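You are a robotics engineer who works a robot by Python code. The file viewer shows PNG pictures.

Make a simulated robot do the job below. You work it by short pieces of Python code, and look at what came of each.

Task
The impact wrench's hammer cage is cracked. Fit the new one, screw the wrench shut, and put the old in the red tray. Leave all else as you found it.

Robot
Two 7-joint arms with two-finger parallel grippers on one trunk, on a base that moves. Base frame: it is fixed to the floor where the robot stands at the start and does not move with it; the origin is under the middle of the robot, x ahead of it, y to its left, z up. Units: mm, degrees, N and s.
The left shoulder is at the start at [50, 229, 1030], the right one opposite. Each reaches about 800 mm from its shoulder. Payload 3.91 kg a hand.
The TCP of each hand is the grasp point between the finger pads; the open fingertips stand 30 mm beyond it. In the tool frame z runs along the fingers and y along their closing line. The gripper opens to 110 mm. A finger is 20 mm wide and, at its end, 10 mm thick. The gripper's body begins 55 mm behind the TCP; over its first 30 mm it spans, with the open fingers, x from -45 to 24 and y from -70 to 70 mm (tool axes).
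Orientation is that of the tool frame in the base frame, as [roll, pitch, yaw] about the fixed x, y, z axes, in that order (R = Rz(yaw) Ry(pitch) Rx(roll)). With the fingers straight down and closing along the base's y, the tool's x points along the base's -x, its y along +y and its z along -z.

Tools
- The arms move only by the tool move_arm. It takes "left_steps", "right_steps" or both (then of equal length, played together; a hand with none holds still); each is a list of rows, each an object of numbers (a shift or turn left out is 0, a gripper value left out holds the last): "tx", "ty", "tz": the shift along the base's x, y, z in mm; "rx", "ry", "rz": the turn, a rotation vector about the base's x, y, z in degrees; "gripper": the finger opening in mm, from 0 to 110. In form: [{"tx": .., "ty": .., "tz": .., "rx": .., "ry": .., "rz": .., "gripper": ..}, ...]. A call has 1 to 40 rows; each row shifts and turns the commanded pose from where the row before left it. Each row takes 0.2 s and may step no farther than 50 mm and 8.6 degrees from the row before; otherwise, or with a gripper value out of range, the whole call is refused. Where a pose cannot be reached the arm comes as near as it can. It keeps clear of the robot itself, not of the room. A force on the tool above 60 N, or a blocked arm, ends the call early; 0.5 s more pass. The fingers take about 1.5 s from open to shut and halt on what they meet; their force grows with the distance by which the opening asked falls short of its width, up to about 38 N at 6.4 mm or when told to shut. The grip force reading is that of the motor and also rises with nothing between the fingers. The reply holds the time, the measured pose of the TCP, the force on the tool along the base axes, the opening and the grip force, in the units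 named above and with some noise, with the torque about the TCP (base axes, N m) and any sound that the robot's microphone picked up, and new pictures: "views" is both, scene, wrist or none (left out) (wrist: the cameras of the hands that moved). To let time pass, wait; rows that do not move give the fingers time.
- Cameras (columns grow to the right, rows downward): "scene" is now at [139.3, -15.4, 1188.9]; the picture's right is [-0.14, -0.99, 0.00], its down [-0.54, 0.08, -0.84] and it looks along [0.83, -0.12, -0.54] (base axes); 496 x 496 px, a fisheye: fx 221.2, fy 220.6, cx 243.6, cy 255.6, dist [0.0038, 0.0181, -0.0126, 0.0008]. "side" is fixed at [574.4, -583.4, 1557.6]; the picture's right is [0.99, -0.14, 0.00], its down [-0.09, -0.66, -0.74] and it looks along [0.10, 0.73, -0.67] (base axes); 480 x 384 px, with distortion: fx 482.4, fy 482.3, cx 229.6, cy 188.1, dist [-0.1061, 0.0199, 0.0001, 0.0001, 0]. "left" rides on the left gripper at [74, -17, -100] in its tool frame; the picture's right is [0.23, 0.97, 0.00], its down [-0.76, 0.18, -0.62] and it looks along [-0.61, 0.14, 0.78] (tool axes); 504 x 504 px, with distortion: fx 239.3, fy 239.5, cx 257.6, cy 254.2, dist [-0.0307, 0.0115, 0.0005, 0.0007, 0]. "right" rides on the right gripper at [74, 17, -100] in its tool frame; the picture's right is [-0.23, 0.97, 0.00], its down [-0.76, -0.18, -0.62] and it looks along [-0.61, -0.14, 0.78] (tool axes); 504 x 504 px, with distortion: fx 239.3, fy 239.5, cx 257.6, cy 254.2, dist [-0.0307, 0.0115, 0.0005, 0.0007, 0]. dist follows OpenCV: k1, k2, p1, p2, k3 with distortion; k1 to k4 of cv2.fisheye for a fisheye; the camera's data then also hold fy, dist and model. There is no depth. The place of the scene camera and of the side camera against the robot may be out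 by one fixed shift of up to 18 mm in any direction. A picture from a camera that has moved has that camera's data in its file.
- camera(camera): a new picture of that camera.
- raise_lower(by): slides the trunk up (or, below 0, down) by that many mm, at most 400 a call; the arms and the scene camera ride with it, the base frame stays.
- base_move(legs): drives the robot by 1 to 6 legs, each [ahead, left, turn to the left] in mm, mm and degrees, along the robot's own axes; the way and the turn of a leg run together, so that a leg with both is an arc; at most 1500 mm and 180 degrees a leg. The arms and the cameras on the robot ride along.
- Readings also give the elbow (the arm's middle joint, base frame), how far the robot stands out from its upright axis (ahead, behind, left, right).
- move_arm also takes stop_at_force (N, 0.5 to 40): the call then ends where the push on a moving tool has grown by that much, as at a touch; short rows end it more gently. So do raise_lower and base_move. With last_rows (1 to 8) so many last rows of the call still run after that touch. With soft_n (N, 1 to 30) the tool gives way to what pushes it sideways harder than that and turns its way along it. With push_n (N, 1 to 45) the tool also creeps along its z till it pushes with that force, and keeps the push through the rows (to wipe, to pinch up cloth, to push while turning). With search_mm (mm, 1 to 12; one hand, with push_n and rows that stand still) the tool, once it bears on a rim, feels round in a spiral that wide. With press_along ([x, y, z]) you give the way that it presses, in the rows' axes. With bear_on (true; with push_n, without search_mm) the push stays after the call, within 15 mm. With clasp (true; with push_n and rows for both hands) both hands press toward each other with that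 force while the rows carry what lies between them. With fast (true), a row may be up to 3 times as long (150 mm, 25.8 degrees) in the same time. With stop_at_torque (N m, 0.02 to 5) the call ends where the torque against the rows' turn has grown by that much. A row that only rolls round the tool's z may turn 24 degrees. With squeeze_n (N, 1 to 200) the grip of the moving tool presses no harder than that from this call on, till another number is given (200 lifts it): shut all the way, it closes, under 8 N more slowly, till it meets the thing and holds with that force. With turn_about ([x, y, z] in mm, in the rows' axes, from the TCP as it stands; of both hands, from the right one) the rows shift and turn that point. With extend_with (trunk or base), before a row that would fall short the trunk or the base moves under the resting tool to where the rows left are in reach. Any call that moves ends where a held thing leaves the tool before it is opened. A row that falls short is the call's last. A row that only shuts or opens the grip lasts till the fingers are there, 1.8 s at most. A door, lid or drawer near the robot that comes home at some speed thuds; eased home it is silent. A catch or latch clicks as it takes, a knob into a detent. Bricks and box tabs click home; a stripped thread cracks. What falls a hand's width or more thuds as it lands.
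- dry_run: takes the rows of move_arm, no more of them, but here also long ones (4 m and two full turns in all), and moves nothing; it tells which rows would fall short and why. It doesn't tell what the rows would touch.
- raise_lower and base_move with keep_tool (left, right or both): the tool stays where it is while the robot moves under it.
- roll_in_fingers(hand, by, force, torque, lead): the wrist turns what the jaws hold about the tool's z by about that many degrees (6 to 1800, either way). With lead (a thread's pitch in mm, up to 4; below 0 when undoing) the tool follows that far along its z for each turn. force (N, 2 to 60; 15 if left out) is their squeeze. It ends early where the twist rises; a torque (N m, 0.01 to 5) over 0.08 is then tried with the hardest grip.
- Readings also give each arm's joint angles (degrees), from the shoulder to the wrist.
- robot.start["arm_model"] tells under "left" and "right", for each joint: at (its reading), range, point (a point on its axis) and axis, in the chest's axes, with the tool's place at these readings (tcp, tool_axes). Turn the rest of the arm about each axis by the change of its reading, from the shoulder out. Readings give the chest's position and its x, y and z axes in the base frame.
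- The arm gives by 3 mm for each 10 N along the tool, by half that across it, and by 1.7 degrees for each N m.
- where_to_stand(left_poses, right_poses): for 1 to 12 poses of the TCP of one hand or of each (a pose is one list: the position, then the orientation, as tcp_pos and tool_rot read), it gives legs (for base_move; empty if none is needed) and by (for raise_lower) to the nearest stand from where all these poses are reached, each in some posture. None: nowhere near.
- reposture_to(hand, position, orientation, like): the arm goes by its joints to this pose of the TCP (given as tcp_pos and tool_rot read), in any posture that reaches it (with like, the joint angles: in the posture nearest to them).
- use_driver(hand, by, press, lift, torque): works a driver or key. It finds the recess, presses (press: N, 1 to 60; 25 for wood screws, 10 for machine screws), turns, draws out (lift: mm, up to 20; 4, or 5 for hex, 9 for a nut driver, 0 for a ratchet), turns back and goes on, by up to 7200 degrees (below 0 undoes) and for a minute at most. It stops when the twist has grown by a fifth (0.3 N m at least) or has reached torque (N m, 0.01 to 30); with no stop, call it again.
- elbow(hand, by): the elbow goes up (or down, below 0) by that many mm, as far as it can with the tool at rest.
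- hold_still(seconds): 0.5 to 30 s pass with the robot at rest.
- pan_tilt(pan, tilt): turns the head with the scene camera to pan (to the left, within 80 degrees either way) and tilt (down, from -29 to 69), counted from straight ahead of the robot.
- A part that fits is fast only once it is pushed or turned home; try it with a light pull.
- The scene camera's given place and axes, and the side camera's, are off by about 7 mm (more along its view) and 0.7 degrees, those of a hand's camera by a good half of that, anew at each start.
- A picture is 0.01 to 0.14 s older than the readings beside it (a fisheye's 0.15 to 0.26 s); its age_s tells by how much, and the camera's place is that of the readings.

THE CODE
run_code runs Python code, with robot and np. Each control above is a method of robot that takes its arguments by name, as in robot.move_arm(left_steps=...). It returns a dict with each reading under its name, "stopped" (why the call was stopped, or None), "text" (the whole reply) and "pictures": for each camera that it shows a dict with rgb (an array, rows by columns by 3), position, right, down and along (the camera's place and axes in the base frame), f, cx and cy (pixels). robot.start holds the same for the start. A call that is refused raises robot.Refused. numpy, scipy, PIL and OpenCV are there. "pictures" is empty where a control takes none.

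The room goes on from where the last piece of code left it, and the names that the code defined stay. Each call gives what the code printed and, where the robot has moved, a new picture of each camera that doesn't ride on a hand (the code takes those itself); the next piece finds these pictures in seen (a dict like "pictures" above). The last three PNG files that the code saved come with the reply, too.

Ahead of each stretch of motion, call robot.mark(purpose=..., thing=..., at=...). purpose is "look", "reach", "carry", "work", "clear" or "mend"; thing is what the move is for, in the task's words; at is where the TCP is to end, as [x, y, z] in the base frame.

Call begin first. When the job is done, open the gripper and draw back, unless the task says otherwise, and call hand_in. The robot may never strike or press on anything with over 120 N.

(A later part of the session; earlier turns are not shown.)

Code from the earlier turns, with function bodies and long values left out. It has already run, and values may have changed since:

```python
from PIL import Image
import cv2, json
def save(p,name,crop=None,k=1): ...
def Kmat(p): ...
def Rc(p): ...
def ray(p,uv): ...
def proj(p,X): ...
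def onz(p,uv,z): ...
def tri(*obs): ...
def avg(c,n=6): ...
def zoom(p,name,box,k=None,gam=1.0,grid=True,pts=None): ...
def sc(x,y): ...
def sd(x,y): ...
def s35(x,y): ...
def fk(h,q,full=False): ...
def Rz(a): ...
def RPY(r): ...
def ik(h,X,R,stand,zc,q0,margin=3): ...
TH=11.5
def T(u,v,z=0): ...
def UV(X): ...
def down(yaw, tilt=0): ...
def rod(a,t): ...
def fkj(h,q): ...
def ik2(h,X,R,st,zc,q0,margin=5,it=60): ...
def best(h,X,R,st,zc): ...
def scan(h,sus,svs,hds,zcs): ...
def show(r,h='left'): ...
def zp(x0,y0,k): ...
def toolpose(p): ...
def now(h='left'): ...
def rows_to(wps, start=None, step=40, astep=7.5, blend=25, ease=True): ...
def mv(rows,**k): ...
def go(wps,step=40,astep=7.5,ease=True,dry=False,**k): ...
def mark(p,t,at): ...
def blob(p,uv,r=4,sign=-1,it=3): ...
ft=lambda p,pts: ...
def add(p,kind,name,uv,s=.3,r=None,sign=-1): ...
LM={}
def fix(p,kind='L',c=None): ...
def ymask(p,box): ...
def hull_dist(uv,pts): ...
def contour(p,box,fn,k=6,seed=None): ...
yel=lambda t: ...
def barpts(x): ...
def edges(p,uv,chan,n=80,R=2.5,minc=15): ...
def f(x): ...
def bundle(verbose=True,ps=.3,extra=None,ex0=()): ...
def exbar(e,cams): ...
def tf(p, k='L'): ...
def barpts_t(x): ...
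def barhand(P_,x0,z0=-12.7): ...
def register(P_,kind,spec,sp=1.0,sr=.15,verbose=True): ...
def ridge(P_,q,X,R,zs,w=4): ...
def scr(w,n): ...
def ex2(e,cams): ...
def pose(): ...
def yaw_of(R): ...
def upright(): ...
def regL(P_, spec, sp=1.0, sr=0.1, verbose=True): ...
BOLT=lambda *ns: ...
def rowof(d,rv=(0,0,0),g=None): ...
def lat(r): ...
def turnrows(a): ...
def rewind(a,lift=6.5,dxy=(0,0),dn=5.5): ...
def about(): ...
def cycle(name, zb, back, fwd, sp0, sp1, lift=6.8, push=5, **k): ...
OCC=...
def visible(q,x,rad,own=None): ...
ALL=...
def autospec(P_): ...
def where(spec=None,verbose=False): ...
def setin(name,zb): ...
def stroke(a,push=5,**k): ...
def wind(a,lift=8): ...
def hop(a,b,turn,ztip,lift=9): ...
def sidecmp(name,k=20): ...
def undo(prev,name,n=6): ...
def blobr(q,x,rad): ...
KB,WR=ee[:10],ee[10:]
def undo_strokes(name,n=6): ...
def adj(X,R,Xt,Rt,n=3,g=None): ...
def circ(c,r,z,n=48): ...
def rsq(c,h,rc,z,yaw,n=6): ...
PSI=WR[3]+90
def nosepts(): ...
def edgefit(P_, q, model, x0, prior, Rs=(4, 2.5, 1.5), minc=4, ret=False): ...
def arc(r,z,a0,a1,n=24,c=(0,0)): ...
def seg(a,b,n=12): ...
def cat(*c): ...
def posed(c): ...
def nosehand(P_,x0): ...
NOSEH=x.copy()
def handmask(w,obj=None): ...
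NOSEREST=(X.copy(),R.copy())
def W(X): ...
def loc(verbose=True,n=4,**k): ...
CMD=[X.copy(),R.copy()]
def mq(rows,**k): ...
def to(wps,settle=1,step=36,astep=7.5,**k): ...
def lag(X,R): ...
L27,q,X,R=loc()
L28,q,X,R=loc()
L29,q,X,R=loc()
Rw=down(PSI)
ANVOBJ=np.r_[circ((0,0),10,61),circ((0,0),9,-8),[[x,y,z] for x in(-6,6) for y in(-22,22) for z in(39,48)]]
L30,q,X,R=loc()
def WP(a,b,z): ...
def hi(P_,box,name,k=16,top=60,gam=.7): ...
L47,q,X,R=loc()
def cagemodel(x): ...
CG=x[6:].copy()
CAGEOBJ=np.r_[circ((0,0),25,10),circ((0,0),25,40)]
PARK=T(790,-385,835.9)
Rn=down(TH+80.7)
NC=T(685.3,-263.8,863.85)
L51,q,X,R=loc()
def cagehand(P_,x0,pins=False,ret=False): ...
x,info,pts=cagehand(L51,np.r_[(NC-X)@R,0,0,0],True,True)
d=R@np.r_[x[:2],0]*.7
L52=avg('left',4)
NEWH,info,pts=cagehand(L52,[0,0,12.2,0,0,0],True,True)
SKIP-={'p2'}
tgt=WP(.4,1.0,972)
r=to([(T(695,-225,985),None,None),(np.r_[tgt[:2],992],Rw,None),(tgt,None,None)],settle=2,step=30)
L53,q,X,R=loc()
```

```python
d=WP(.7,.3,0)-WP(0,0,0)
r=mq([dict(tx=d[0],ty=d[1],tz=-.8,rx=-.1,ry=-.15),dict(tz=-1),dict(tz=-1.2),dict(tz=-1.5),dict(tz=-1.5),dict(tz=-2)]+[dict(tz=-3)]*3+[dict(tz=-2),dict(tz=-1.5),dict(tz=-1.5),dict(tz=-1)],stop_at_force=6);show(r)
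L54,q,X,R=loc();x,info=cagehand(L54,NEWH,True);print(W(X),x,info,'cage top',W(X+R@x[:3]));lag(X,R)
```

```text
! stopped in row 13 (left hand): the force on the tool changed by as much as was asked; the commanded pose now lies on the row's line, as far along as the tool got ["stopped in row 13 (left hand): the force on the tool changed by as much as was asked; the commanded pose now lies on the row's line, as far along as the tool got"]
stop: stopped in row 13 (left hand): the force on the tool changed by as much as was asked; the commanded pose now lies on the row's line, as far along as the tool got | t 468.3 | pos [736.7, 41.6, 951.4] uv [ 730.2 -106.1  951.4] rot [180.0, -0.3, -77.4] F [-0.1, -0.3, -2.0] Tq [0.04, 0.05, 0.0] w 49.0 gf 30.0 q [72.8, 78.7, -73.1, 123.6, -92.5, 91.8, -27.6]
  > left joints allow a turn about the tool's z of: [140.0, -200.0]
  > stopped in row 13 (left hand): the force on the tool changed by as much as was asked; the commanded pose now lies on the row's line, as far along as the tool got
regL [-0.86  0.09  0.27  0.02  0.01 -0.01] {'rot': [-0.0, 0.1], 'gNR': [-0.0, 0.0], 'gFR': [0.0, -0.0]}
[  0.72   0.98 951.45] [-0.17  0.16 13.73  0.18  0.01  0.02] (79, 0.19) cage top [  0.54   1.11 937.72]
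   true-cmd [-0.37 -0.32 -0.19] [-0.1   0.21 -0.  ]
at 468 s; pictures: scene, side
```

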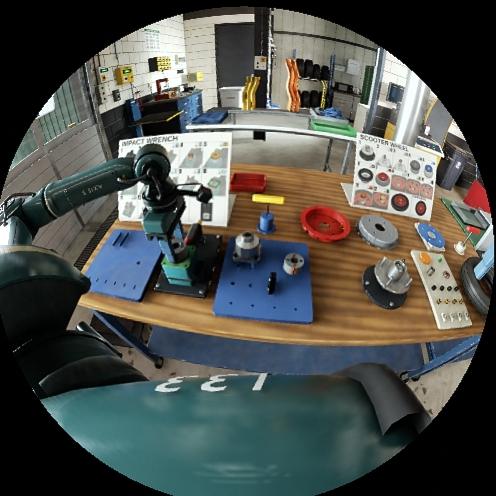

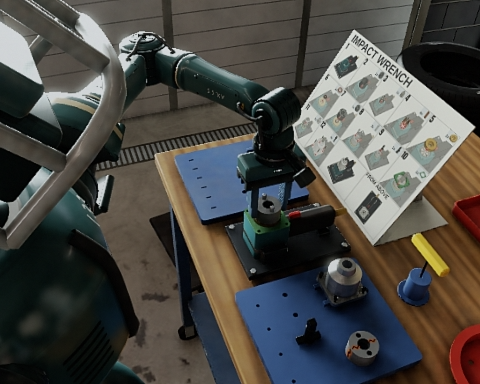

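```python
mark('work','new hammer cage',X)
r=mq([dict(tz=-2),dict(tz=-2),dict()]);show(r)
L55,q,X,R=loc();x,info=cagehand(L55,NEWH,True);print('cage top',W(X+R@x[:3]))
mark('clear','new hammer cage',X+[0,0,40])
r=mq([dict(tz=2.5),dict(gripper=62)]);handmask(62,CAGEOBJ)
L56,q,X,R=loc();x,info=cagehand(L56,NEWH,True);print(x,'cage top',W(X+R@x[:3]),'yaw',yaw_of(R)-PSI-x[5]);lag(X,R)
NEWC=X+R@x[:3]
q47,X47,R47=regL(L47,[ALL[n] for n in('rot','v0','gNR','gFR')],verbose=False);x47=cagehand(L47,[0,1,12,0,0,0])[0];print('old',W(X47+R47@x47[:3]),yaw_of(R47)-PSI-x47[5])
zoom(L56,'l.png',(185,135,335,275),k=7,gam=.7)
```

```text
stop: None | t 469.0 | pos [736.6, 41.4, 951.4] uv [ 730.1 -106.3  951.4] rot [-179.9, -0.2, -77.4] F [1.9, 0.6, 4.6] Tq [0.13, 0.07, -0.01] w 49.0 gf 31.0 q [72.8, 78.7, -73.0, 123.7, -92.7, 91.8, -27.4]
  > left joints allow a turn about the tool's z of: [140.0, -200.0]
regL [ 0.13 -0.8   1.24  0.03  0.01 -0.01] {'rot': [-0.0, 0.2], 'gNR': [0.0, 0.0], 'gFR': [-0.0, -0.1]}
cage top [  0.46   1.14 937.35]
regL [ 0.47 -0.82 -0.45  0.03  0.01  0.03] {'rot': [0.1, 0.2], 'v0': [0.0, 0.0], 'gNR': [-0.1, -0.0], 'gFR': [0.1, -0.0]}
[-0.33  0.16 12.71  0.15 -0.11 -0.52] cage top [  0.52   1.17 937.54] yaw 0.47973483748126755
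   true-cmd [-0.4  -0.46  0.12] [ 0.05  0.17 -0.04]
old [  0.01   1.44 937.5 ] 0.4627392884591697
at 470 s; pictures: scene, side, l.png
```

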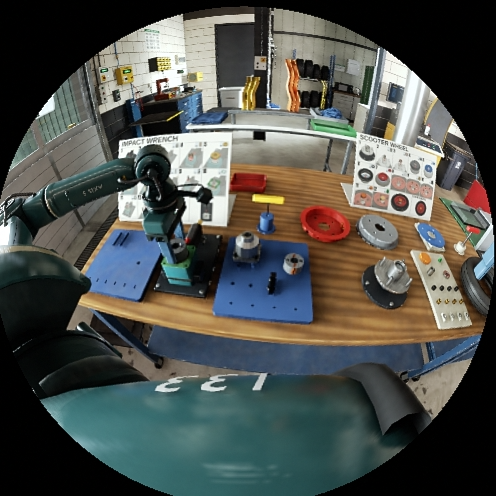

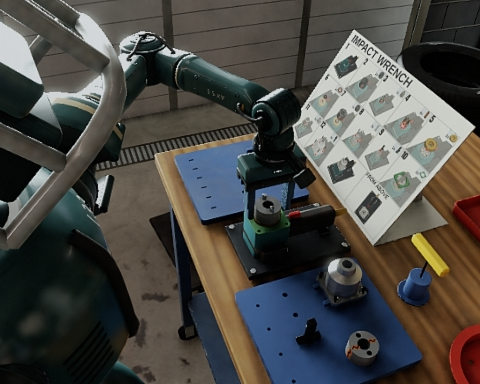

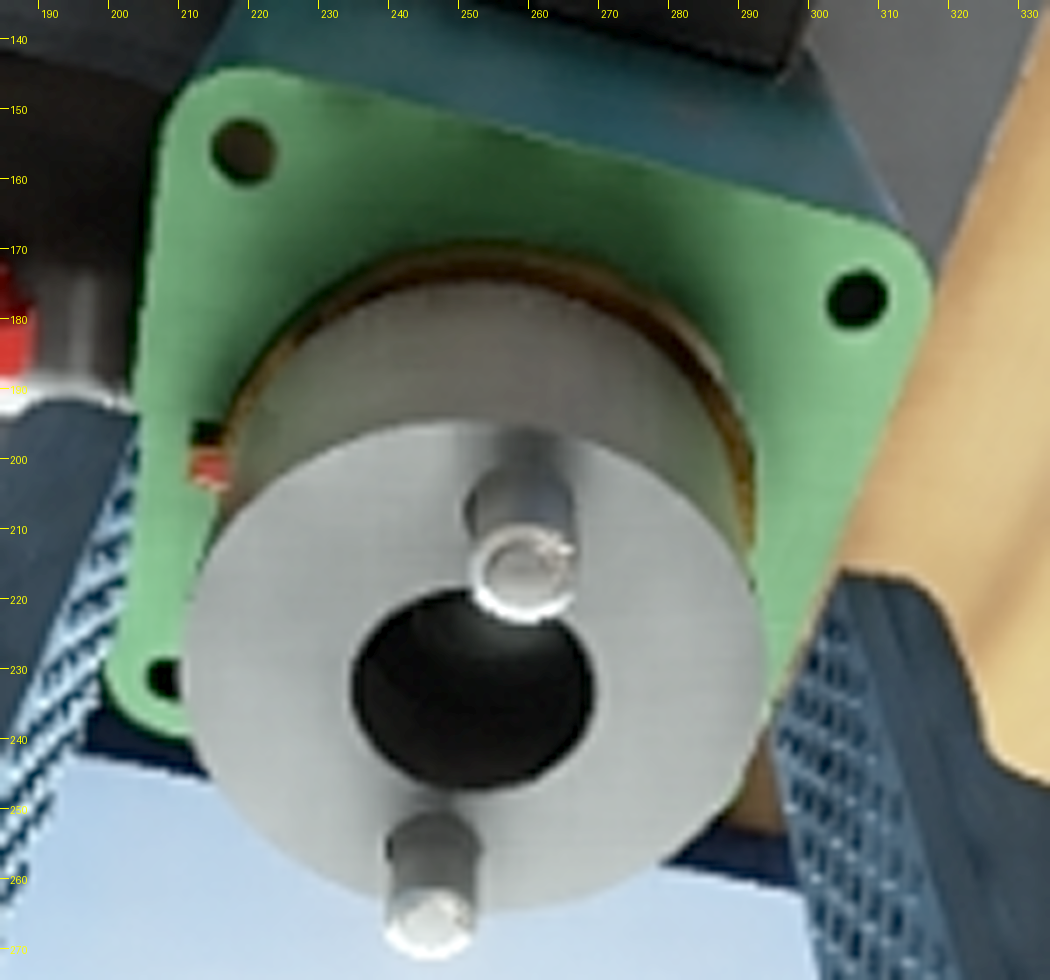

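```python
OCC['newcage']=('cyl',WR[:2],24.6,909,938);OCC.pop('shaft')
OCC['pinR']=('cyl',WP(.5,-16.2,0)[:2],4,937,948);OCC['pinL']=('cyl',WP(.3,18.4,0)[:2],4,937,948)
tgt=np.r_[LM['big'][:2],884.3]+T(0,-1,0)
mark('reach','anvil',tgt)
r=to([(np.r_[CMD[0][:2],988],None,None),(T(724,-200,985),None,30),(np.r_[tgt[:2],935],Rw,30),(tgt,None,30)],settle=2,step=34);show(r);handmask(30,ANVOBJ)
L57,q,X,R=loc();print(UV(X-LM['big']));lag(X,R)
# anvil model: origin at the lugs' underside, z down, x toward the camera
def sqr(h,z): return cat(seg((h,-h*.7,z),(h,h*.7,z),6),seg((-h,-h*.7,z),(-h,h*.7,z),6),seg((-h*.7,h,z),(h*.7,h,z),6),seg((-h*.7,-h,z),(h*.7,-h,z),6))
zoom(L57,'l.png',(210,175,300,275),k=10,gam=.6);zoom(L29,'l2.png',(210,175,300,275),k=10,gam=.6)
```

```text
stop: None | t 472.4 | pos [768.1, -183.3, 884.2] uv [ 716.1 -332.8  884.2] rot [180.0, 0.0, -77.4] F [-1.0, -0.3, 0.9] Tq [0.0, 0.02, 0.01] w 29.9 gf 0.0 q [71.3, 35.6, -81.7, 110.0, -105.2, 92.5, 1.0]
  > left joints allow a turn about the tool's z of: [170.0, -180.0]
regL [-0.91 -0.35  0.25  0.    0.01  0.01] {'h3': [0.1, 0.0], 'h4': [-0.1, -0.0]}
[-3.23 -0.56 48.71]
   true-cmd [-3.23  0.44  0.26] [ 0.04 -0.06  0.02]
at 472 s; pictures: scene, side, l.png, l2.png
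```

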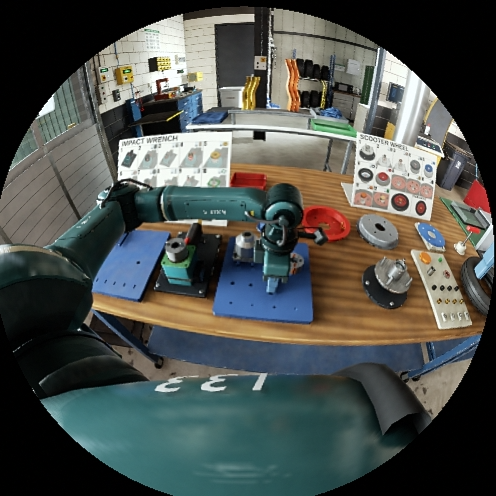

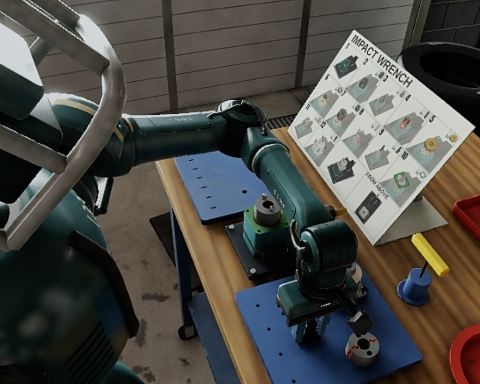

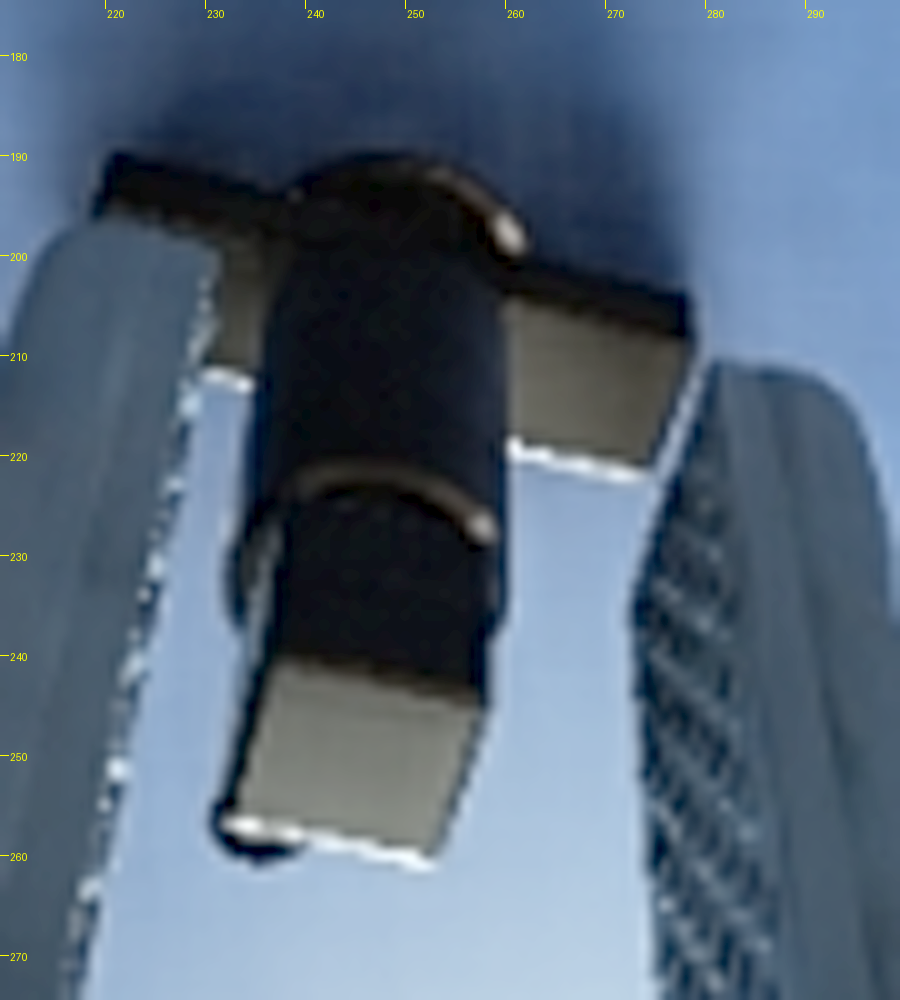

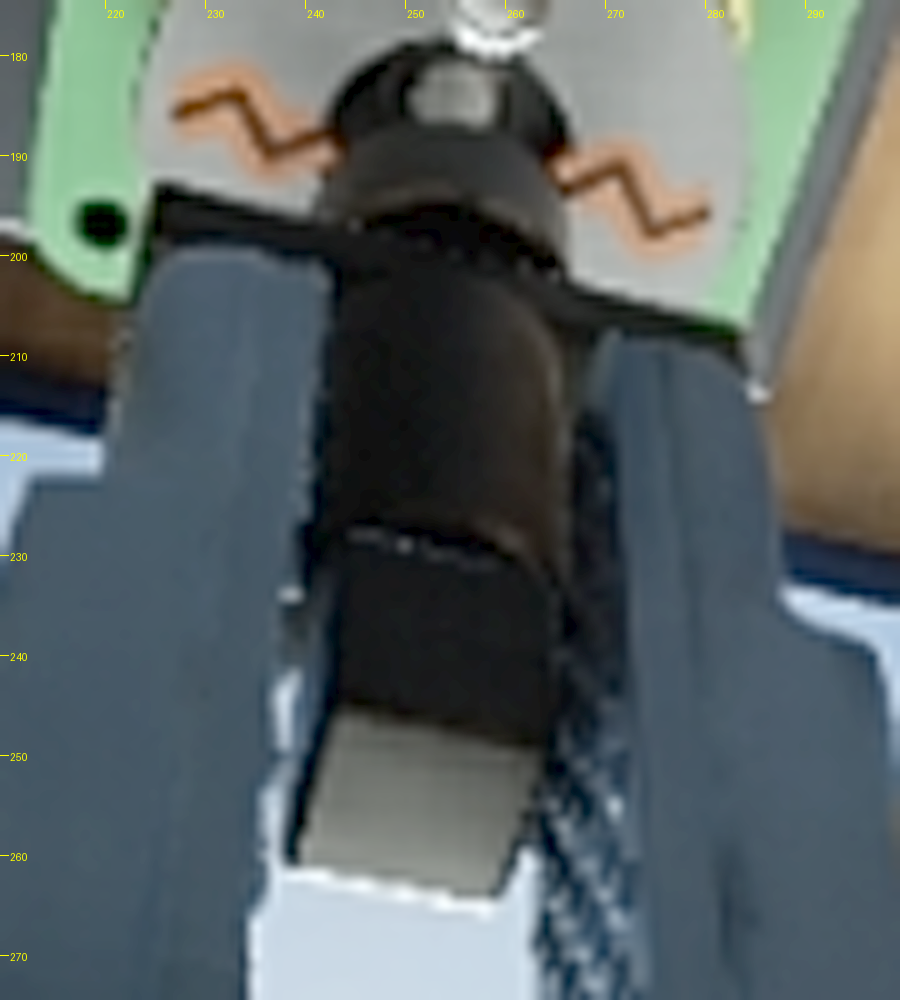

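```python
d=T(2.3,-.5,-1.5)
r=mq([rowof(d*.6,g=24),rowof(d*.4,g=22),dict(),dict(gripper=0)],squeeze_n=25);show(r);handmask(16,ANVOBJ)
mark('carry','anvil',np.r_[WR[:2],984.5])
r=mq([dict(tz=3),dict(tz=6),dict(tz=11)],stop_at_force=6)
L58=avg('left',4);zoom(L58,'l.png',(210,175,300,275),k=10,gam=.6)
def lk(Pa,Pb,box):
    x0,y0,x1,y1=box;f=lambda P_:np.sqrt(P_['rgb'].mean(2).astype(np.float32))
    a=f(Pa)[y0:y1,x0:x1];b=f(Pb)[y0-8:y1+8,x0-8:x1+8];k=8
    m=cv2.matchTemplate(cv2.resize(b,None,fx=k,fy=k,interpolation=cv2.INTER_CUBIC),cv2.resize(a,None,fx=k,fy=k,interpolation=cv2.INTER_CUBIC),cv2.TM_CCOEFF_NORMED)
    _,mx,_,lc=cv2.minMaxLoc(m);return np.array(lc)/k-8,round(mx,2)
print(lk(L30,L58,(240,240,264,268)),lk(L30,L58,(268,198,288,208)),lk(L30,L58,(219,188,238,198)))
```

```text
stop: None | t 473.8 | pos [770.7, -183.0, 884.0] uv [ 718.7 -333.   884. ] rot [180.0, -0.1, -77.4] F [-0.1, 1.0, 0.2] Tq [0.03, 0.0, 0.01] w 16.4 gf 22.0 q [71.3, 35.5, -81.7, 109.0, -105.2, 92.2, 0.2]
  > left joints allow a turn about the tool's z of: [170.0, -180.0]
(array([ 0.12, -0.75]), 0.85) (array([0.38, 0.38]), 0.96) (array([ 0.12, -0.25]), 0.99)
at 475 s; pictures: scene, side, l.png
```

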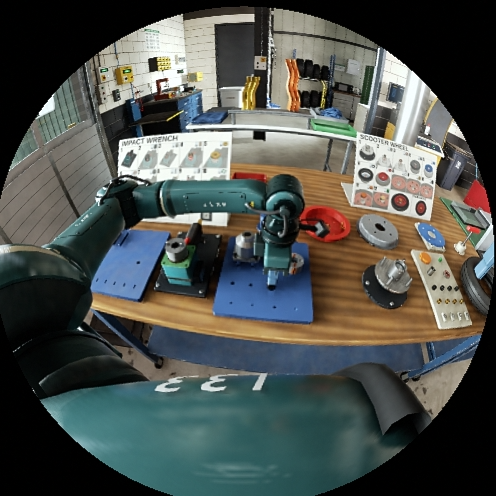

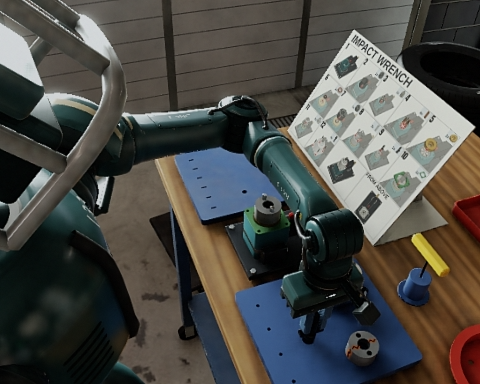

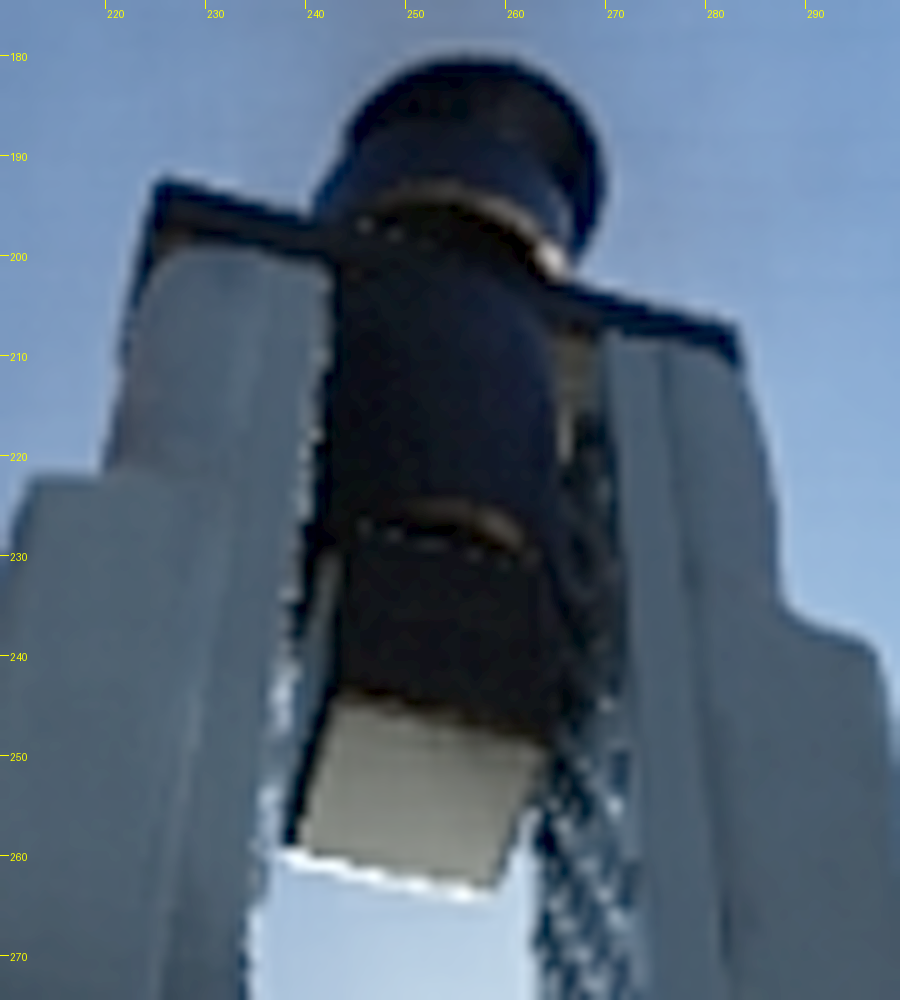

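```python
def pil(x): return posed(cat(arc(x[6],0,-75,70,20)))(x)
print(edgefit(L29,tf(L29),pil,[-.5,0,57.0,0,0,0,9.4],[2,2,.3,.01,.01,.01,1],minc=2))
def col(x): return posed(cat(seg((5,-20,0),(5,-11,0),8),seg((5,11,0),(5,20,0),8)))(x)
print(edgefit(L29,tf(L29),col,[-.5,0,46.9,0,0,0],[2,.01,.3,.01,.01,2]))
tgt=WP(.9,0,999)
r=to([(T(722,-300,950),None,None),(T(726,-200,1018),None,None),(np.r_[tgt[:2],1020],Rw,None),(tgt,None,None)],settle=2,step=32);show(r)
L59,q,X,R=loc();print(W(X));lag(X,R)
zoom(L59,'l.png',(205,150,305,250),k=10,gam=.6,pts=proj(q,circ(NEWC,10.1,937.5,32)))
```

```text
(array([ 0.25, -0.05, 57.01,  0.  ,  0.  , -0.  ,  9.76]), (20, 0.23))
(array([-0.34,  0.  , 46.9 , -0.  , -0.  ,  1.63]), (16, 0.01))
stop: None | t 477.8 | pos [738.6, 40.7, 997.4] uv [ 731.9 -107.4  997.4] rot [180.0, -0.1, -77.4] F [-0.1, -0.4, -2.0] Tq [0.03, 0.02, -0.02] w 16.4 gf 21.7 q [76.2, 77.6, -66.6, 123.0, -87.0, 99.9, -26.9]
  > left joints allow a turn about the tool's z of: [140.0, -190.0]
regL [ 0.05 -0.42  0.19 -0.01 -0.    0.01] {'gNR': [0.1, -0.0], 'gFR': [-0.1, 0.0]}
[  1.54   0.06 999.24]
   true-cmd [0.64 0.07 0.24] [ 0.04 -0.03 -0.03]
at 478 s; pictures: scene, side, l.png
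```

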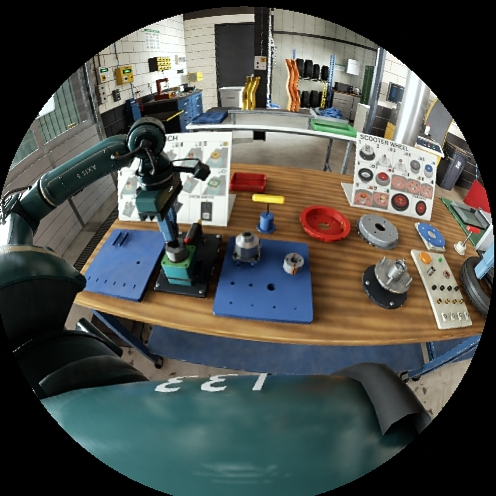

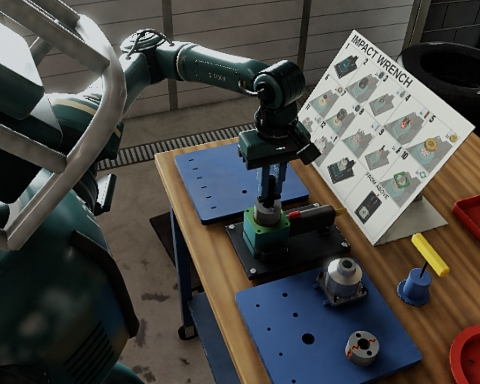

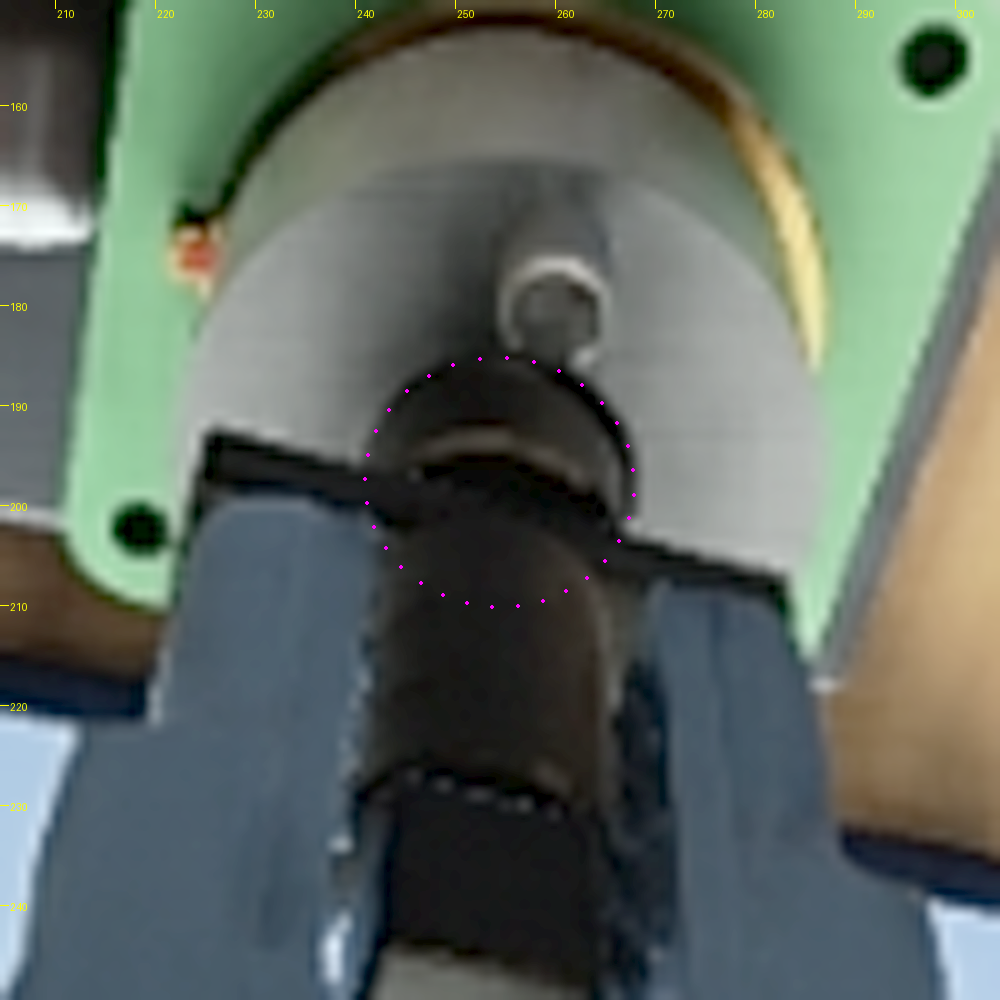

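```python
import inspect
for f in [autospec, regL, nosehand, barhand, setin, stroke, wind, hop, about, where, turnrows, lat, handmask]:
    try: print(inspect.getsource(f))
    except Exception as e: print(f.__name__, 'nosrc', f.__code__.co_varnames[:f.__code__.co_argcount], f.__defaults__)
P,q,X,R=loc()
print(W(X), X); lag(X,R)
zoom(P,'a.png',(130,170,390,430),k=4,gam=.7)
```

```text
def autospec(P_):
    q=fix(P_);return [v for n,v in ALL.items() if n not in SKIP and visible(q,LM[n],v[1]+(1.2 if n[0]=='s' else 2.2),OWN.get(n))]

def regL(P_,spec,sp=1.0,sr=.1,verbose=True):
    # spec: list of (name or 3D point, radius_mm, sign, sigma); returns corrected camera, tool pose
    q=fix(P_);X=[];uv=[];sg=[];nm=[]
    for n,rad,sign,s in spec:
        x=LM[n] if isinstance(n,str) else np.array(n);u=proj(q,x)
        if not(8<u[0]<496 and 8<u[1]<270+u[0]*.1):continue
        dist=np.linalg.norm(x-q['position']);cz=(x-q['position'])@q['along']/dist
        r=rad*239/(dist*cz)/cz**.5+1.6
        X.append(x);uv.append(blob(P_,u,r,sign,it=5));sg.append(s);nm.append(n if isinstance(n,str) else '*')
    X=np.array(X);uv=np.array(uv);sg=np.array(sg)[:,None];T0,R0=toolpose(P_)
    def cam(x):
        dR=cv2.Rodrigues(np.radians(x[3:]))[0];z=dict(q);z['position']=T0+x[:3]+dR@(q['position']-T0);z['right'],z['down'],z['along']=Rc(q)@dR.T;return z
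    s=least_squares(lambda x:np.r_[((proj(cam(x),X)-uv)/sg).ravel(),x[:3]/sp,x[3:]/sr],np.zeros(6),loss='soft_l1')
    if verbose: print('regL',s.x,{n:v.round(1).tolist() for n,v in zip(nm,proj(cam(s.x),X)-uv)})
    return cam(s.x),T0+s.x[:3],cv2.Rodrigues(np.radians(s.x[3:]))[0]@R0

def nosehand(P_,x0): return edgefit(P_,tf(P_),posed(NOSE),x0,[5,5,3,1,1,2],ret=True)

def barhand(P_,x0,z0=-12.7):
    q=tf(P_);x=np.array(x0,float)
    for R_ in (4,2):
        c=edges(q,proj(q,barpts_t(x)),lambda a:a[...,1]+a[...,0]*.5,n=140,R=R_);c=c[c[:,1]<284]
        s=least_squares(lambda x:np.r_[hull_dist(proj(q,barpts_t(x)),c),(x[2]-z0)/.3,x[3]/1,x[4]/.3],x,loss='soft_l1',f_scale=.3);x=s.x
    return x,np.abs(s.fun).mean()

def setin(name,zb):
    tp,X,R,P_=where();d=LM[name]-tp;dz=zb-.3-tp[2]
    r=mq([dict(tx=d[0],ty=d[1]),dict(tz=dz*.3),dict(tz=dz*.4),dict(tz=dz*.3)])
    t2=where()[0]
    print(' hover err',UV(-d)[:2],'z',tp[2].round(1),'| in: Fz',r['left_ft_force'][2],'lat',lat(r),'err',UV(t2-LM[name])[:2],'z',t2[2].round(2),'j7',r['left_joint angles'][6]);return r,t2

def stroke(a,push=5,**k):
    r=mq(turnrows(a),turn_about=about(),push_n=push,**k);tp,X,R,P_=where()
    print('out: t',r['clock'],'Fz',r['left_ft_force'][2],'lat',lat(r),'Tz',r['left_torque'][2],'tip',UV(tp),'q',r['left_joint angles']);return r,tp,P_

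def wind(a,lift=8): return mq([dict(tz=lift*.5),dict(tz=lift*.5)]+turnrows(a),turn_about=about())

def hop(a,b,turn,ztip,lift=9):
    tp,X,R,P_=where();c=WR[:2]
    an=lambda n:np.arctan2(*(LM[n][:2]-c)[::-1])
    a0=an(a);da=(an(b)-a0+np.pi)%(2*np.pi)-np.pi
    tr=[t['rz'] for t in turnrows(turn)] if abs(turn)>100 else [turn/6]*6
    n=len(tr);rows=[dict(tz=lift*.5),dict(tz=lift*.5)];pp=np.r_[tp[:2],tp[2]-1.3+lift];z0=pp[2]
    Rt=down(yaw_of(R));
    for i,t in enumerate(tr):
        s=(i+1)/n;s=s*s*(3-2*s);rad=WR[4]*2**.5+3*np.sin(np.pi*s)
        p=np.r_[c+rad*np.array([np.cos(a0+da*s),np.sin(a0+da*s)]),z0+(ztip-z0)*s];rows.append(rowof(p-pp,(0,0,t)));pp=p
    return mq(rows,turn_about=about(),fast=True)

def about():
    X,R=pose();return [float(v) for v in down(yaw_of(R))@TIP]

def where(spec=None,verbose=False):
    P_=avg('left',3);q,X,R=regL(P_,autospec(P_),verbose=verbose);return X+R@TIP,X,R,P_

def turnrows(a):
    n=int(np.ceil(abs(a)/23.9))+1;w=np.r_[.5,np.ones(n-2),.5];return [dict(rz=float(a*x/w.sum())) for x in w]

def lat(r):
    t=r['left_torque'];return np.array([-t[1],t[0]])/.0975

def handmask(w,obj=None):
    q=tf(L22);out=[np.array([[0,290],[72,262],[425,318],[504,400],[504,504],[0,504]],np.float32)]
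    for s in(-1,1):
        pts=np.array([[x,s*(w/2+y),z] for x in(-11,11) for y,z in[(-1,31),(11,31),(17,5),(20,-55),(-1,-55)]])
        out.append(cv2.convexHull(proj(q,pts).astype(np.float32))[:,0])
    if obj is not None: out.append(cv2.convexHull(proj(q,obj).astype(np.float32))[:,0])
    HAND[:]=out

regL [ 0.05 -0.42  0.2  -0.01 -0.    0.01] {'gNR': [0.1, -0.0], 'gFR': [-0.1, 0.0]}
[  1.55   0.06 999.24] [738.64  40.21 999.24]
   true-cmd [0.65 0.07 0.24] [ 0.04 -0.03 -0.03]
at 478 s; pictures: a.png
```

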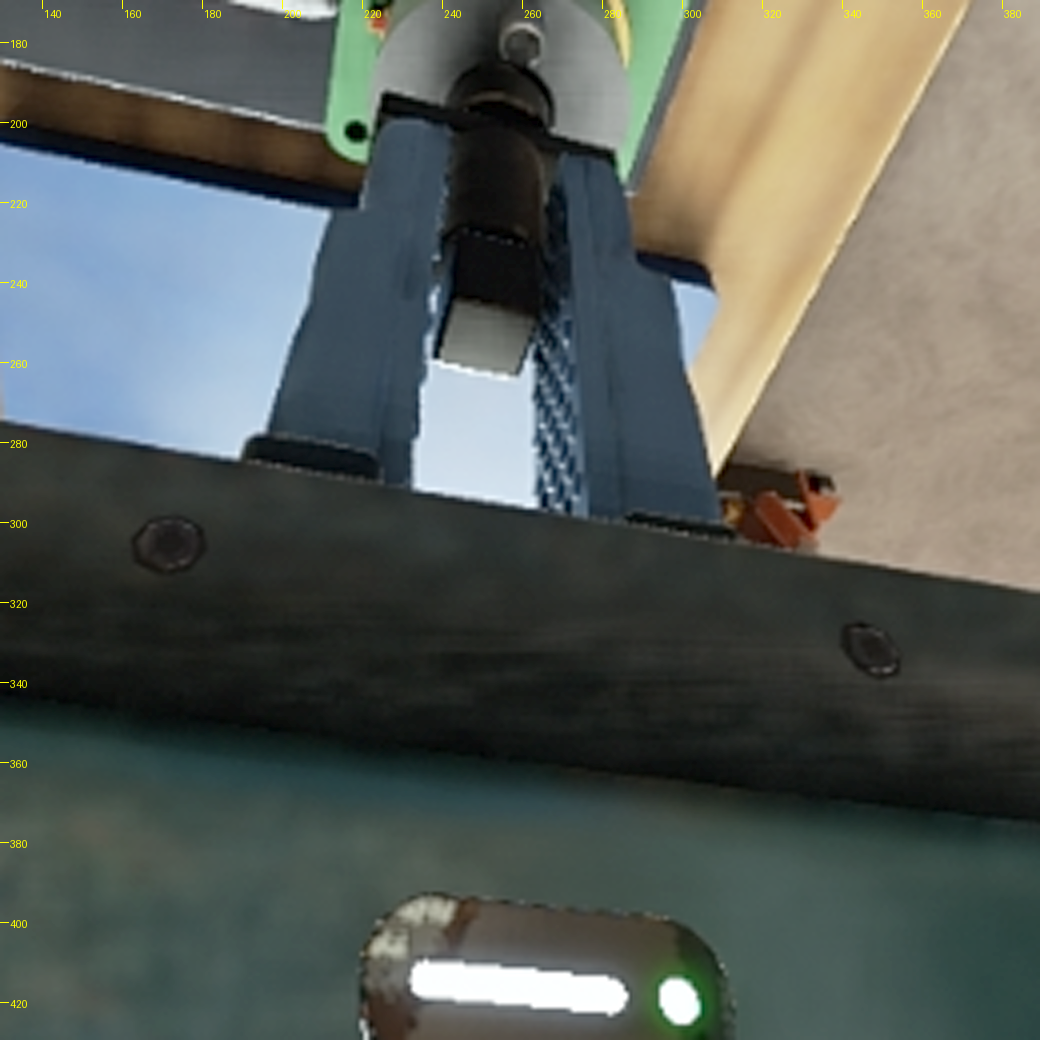

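```python
tgt=WP(0.6,0.1,984.2)
mark('carry','anvil',tgt)
d=tgt-X
d[:2]*=0.8
r=mq([dict(tx=d[0],ty=d[1],tz=-1.5),dict(tz=-3),dict(tz=-3),dict(tz=-3),dict(tz=-2.5),dict(tz=-1.5),dict(tz=-1.0),dict()],stop_at_force=4);show(r)
P,q,X,R=loc()
print(W(X), X); lag(X,R)
zoom(P,'a.png',(190,130,330,270),k=7,gam=.7)
```

```text
! stopped in row 8 (left hand): the force on the tool changed by as much as was asked; the commanded pose now lies on the row's line, as far along as the tool got ["stopped in row 8 (left hand): the force on the tool changed by as much as was asked; the commanded pose now lies on the row's line, as far along as the tool got"]
stop: stopped in row 8 (left hand): the force on the tool changed by as much as was asked; the commanded pose now lies on the row's line, as far along as the tool got | t 479.9 | pos [737.0, 39.2, 984.9] uv [ 730.  -108.5  984.9] rot [180.0, -0.1, -77.4] F [-0.6, 1.5, 0.2] Tq [0.02, -0.03, 0.05] w 16.4 gf 21.6 q [74.4, 78.1, -67.4, 123.7, -88.5, 97.8, -26.9]
  > left joints allow a turn about the tool's z of: [140.0, -190.0]
  > stopped in row 8 (left hand): the force on the tool changed by as much as was asked; the commanded pose now lies on the row's line, as far along as the tool got
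regL [-1.19 -0.51  0.42 -0.01  0.01  0.01] {'gNR': [0.1, -0.0], 'gFR': [-0.0, 0.0]}
[ -0.04   0.15 985.69] [737.07  39.96 985.69]
   true-cmd [-0.18  0.12  0.32] [-0.14 -0.13 -0.11]
at 480 s; pictures: scene, side, a.png
```

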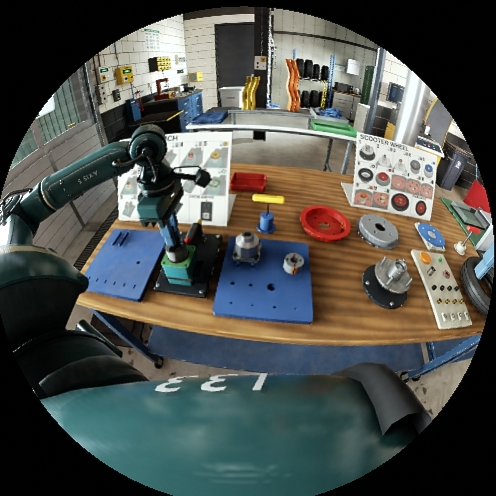

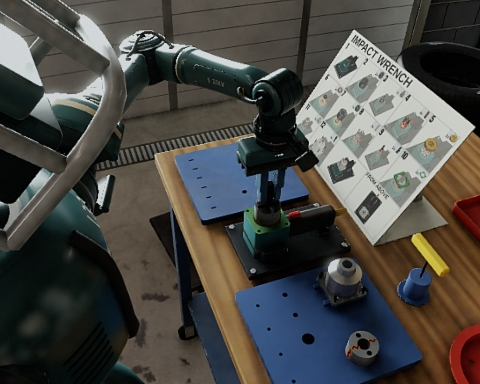

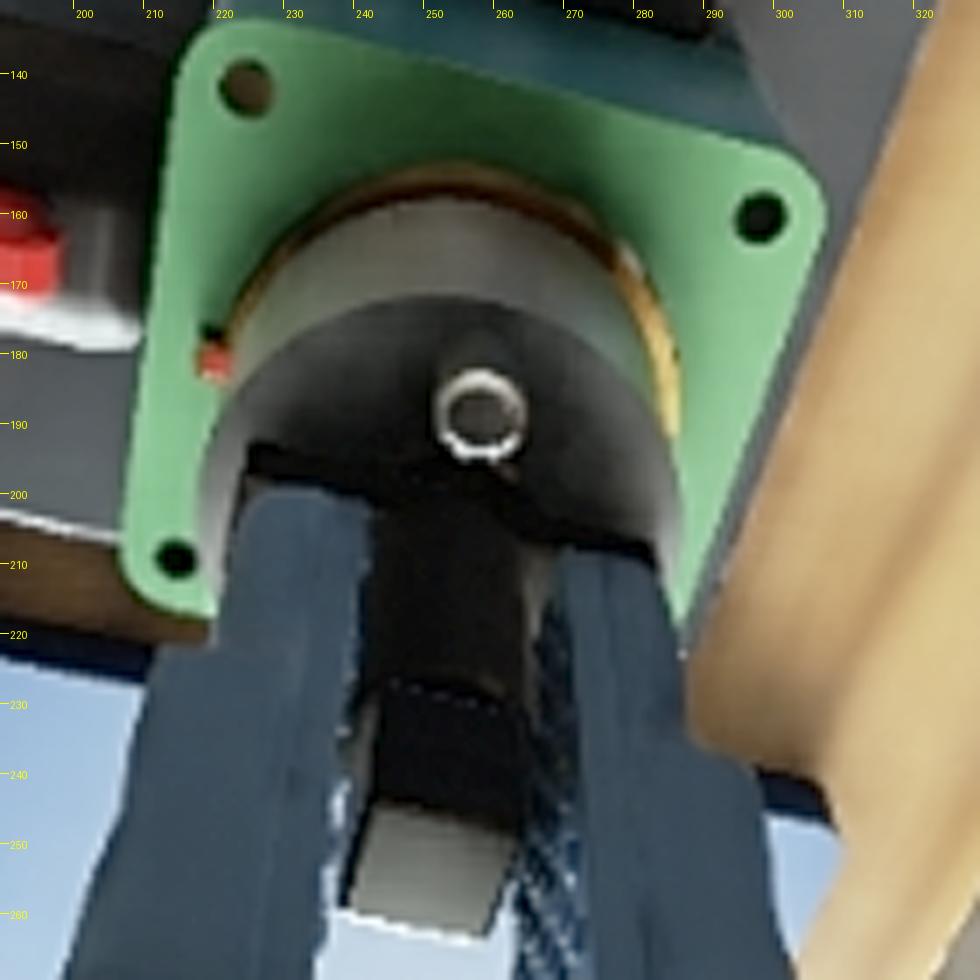

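```python
mark('work','anvil',WP(0.2,0.1,984.0))
r=mq([dict(tz=-1.2),dict(tz=-1.0),dict(),dict()]);show(r)
P,q,X,R=loc()
print(W(X), X); lag(X,R)
zoom(P,'a.png',(190,130,330,270),k=7,gam=.6)
print(NOSEREST, NOSEH)
```

```text
stop: None | t 480.8 | pos [737.0, 39.2, 984.9] uv [ 730.  -108.5  984.9] rot [180.0, -0.1, -77.4] F [-0.7, 0.1, 4.3] Tq [0.02, 0.05, -0.03] w 16.4 gf 21.9 q [74.4, 78.1, -67.4, 123.6, -88.6, 97.8, -26.9]
  > left joints allow a turn about the tool's z of: [140.0, -190.0]
regL [-1.1  -0.57  0.65 -0.01  0.01  0.  ] {'gNR': [0.1, 0.0], 'gFR': [-0.1, 0.0]}
[  0.03   0.08 985.93] [737.15  39.9  985.93]
   true-cmd [-0.12  0.04  2.75] [-0.13 -0.13 -0.1 ]
(array([851.89, -91.34, 891.31]), array([[ 0.22, -0.98, -0.  ],
       [-0.98, -0.22, -0.  ],
       [ 0.  ,  0.  , -1.  ]])) [ 0.7   0.1  39.77 -0.2   0.04  0.13]
at 481 s; pictures: scene, side, a.png
```

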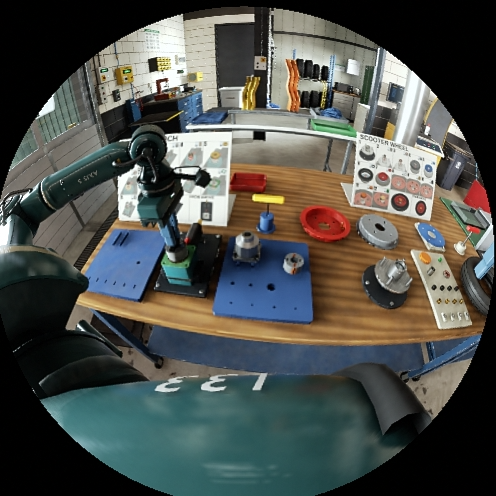

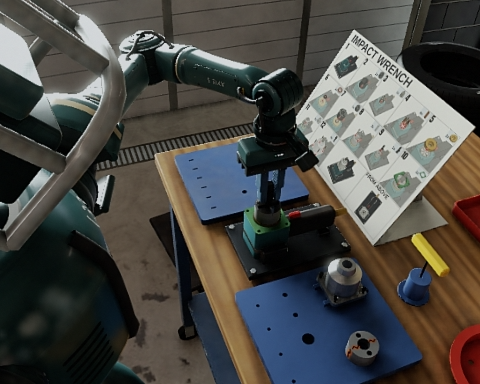

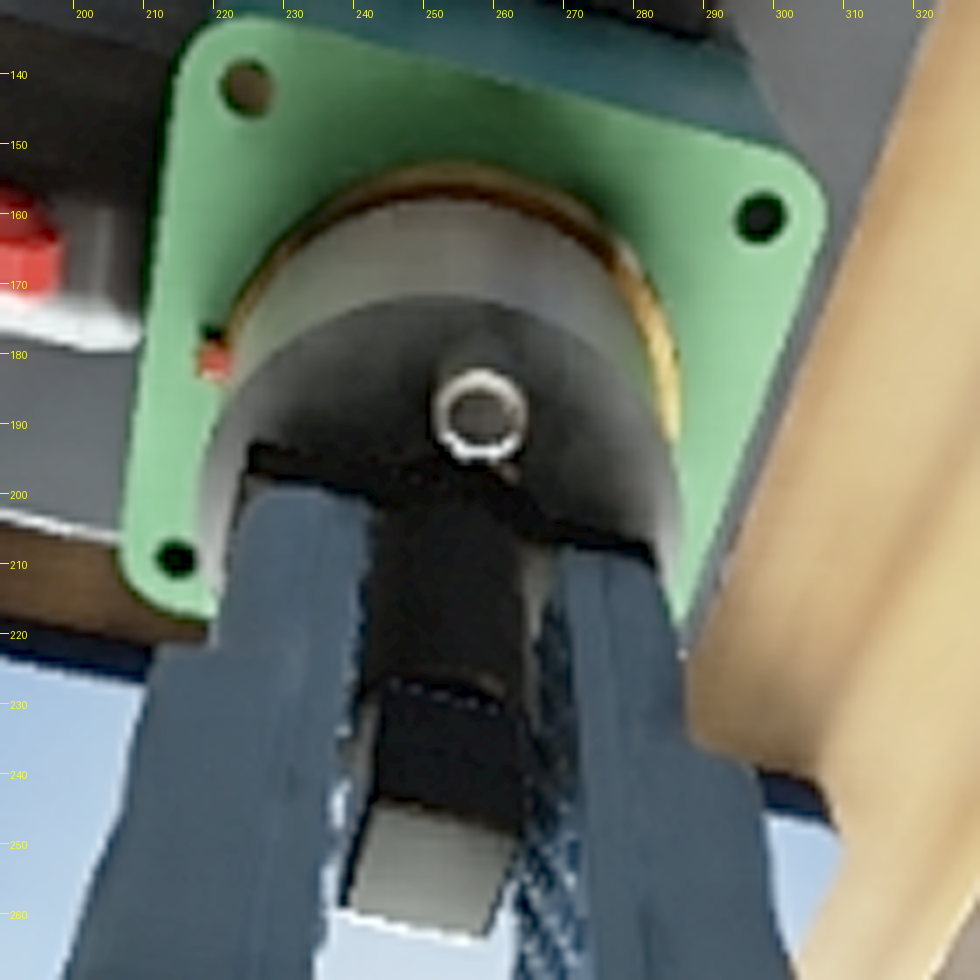

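```python
PA=P
for n,v in list(globals().items()):
    if isinstance(v,dict) and 'rgb' in v and v['rgb'].shape[0]==504:
        try:
            X_,R_=toolpose(v);print(n,UV(X_).round(1),round(yaw_of(R_),1),end=' | ')
        except Exception as e: pass
```

```text
P [ 731.5 -107.5  985.3] 102.5 | q [ 728.3 -110.8  990.9] 102.8 | L1 [ 707.4 -368.2 1185.9] -5.4 | p [ 756.7 -136.7 1012.6] -100.8 | L2 [ 936.1 -310.3 1030. ] 101.5 | l1 [ 706.2 -365.7 1189.3] -5.2 | l2 [ 934.  -312.1 1033.4] 101.7 | L3 [ 956.2 -303.6  971.7] 102.3 | l3 [ 954.2 -305.5  975.1] 102.5 | L4 [ 955.1 -302.8  917.9] 102.3 | l4 [ 953.1 -304.7  921.3] 102.5 | L5 [ 954.5 -301.1  918.9] 102.2 | P_ [ 953.9 -302.1  965.1] 102.3 | L6 [ 954.5 -301.   918.7] 102.2 | L7 [ 955.2 -300.9  989.4] 102.2 | L8 [ 754.3 -137.  1049.6] 101.7 | l8 [ 752.3 -139.3 1053.6] 102.0 | L9 [ 756.8 -136.2 1018.8] -94.9 | l9 [ 759.4 -134.7 1022.7] -94.7 | L9b [ 756.5 -134.4 1017.8] -100.6 | L10 [ 760.2 -138.2 1019.2] 19.4 | L11 [ 761.2 -136.3 1011.5] 19.5 | La [ 758.1 -132.9 1012.2] 139.4 | Lb [ 756.7 -136.7 1012.6] -100.8 | L12 [ 763.  -134.2 1015.8] 18.1 | L13 [ 761.  -136.2 1016.4] -24.2 | L14 [ 704.3 -138.  1017.8] -23.1 | _ [ 703.1 -136.8 1009.5] -3.1 | L15 [ 703.   -83.1 1012.9] -31.3 | q10 [ 757.6 -135.1 1024.8] 19.7 | q9 [ 760.5 -133.5 1023.9] -94.6 | q13 [ 759.4 -132.6 1021.7] -23.8 | L16 [ 731.  -106.3 1021.5] 103.1 | L17 [ 728.8 -109.1  953.1] 102.8 | L18 [ 733.6 -108.   954.9] 102.8 | L19 [ 731.1 -107.4  955.3] 102.7 | L20 [ 730.8 -108.2  968.7] 102.8 | L21 [ 731.4 -108.8 1065.4] 102.8 | q4 [ 952.3 -304.2  994.6] 102.6 | L22 [ 818.6 -258.3  910.5] 102.7 | L23 [ 818.5 -260.5  893.9] 102.8 | L24 [ 818.  -259.3  891.4] 102.4 | L25 [ 729.8 -112.  1031.3] 102.4 | q25 [ 727.9 -114.8 1036.1] 102.8 | L26 [ 730.1 -103.9  983.7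] 102.4 | L27 [ 732.3 -107.3  984.5] 102.8 | L28 [ 730.5 -107.8  984.4] 102.7 | L29 [ 732.1 -109.  1012.9] 102.7 | L30 [ 719.9 -330.9  902.7] 102.8 | L31 [ 718.  -332.6  886.2] 102.7 | L32 [ 720.1 -331.5  886.3] 102.4 | L33 [ 730.2 -124.4  984.4] 102.5 | q33 [ 728.5 -127.5  990.3] 102.8 | L34 [ 730.8 -126.   970.1] 102.4 | L35 [ 731.3 -124.6  970. ] 102.5 | L36 [ 731.3 -123.3 1012.5] 102.5 | q36 [ 729.3 -126.5 1017.4] 102.8 | L37 [ 689.9 -243.6  922.8] 102.5 | Lh [729.2 -90.5 971.1] 102.4 | L38 [ 688.7 -245.7  920.5] 102.4 | L39 [ 688.2 -246.9  896.4] 102.4 | L40 [ 688.2 -245.1  895.9] 102.4 | L41 [729.2 -90.5 971.1] 102.4 | L42 [731.  -90.6 970.3] 102.5 | L43 [ 681.9 -284.2  922.7] 102.4 | L44 [ 683.2 -283.6  922.4] 102.4 | L45 [ 684.4 -281.   897.4] 102.5 | L46 [ 682.8 -282.9  896.8] 102.4 | L47 [ 731.1 -106.3  950. ] 102.5 | L48 [ 731.4 -106.3  948.4] 102.4 | L49 [ 730.8 -106.5  982.6] 102.4 | L51 [ 684.6 -263.8  875.4] 91.9 | L52 [ 685.7 -262.5  905.1] 92.2 | L53 [ 730.8 -107.3  972.7] 102.5 | L54 [ 731.8 -107.2  951.2] 102.6 | L55 [ 730.9 -106.1  949.8] 102.6 | L56 [ 730.7 -106.2  950.7] 102.5 | q47 [ 729.3 -109.5  954.6] 102.8 | L57 [ 716.5 -332.4  884.3] 102.6 | L58 [ 722.7 -332.6  905.1] 102.5 | L59 [ 731.9 -107.4  999. ] 102.5 | PA [ 731.5 -107.5  985.3] 102.5 |
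at 481 s; pictures: none, as the robot has not moved
```

```python
def side2(ps,box,k,gam,name):
    x0,y0,x1,y1=box
    ims=[(255*(cv2.resize(p['rgb'][y0:y1,x0:x1],None,fx=k,fy=k,interpolation=cv2.INTER_CUBIC)/255.)**gam).astype(np.uint8) for p in ps]
    Image.fromarray(np.hstack(ims)).save(name)
PA=avg('left',10)
side2([L28,PA],(205,130,305,270),7,.55,'a.png')
side2([L29,L59],(205,150,305,270),7,.55,'b.png')
for p_ in (L28,PA,L27):
    sp=[ALL[n] for n in ('gNR','gFR','gFL')]
    q_,X_,R_=regL(p_,sp);print(W(X_))
```

```text
regL [ 0.16 -0.36 -0.1  -0.   -0.01  0.05] {'gNR': [-0.0, -0.1], 'gFR': [-0.2, 0.0], 'gFL': [0.2, 0.1]}
[  0.34  -0.24 984.3 ]
regL [-1.21 -0.57  0.57 -0.    0.01  0.04] {'gNR': [0.0, -0.0], 'gFR': [-0.2, -0.1], 'gFL': [0.2, 0.1]}
[ -0.07   0.11 985.85]
regL [-0.5  -0.61  0.38  0.    0.    0.06] {'gNR': [-0.0, -0.0], 'gFR': [-0.2, -0.1], 'gFL': [0.9, 0.2]}
[  1.41   0.12 984.86]
at 481 s; pictures: a.png, b.png
```

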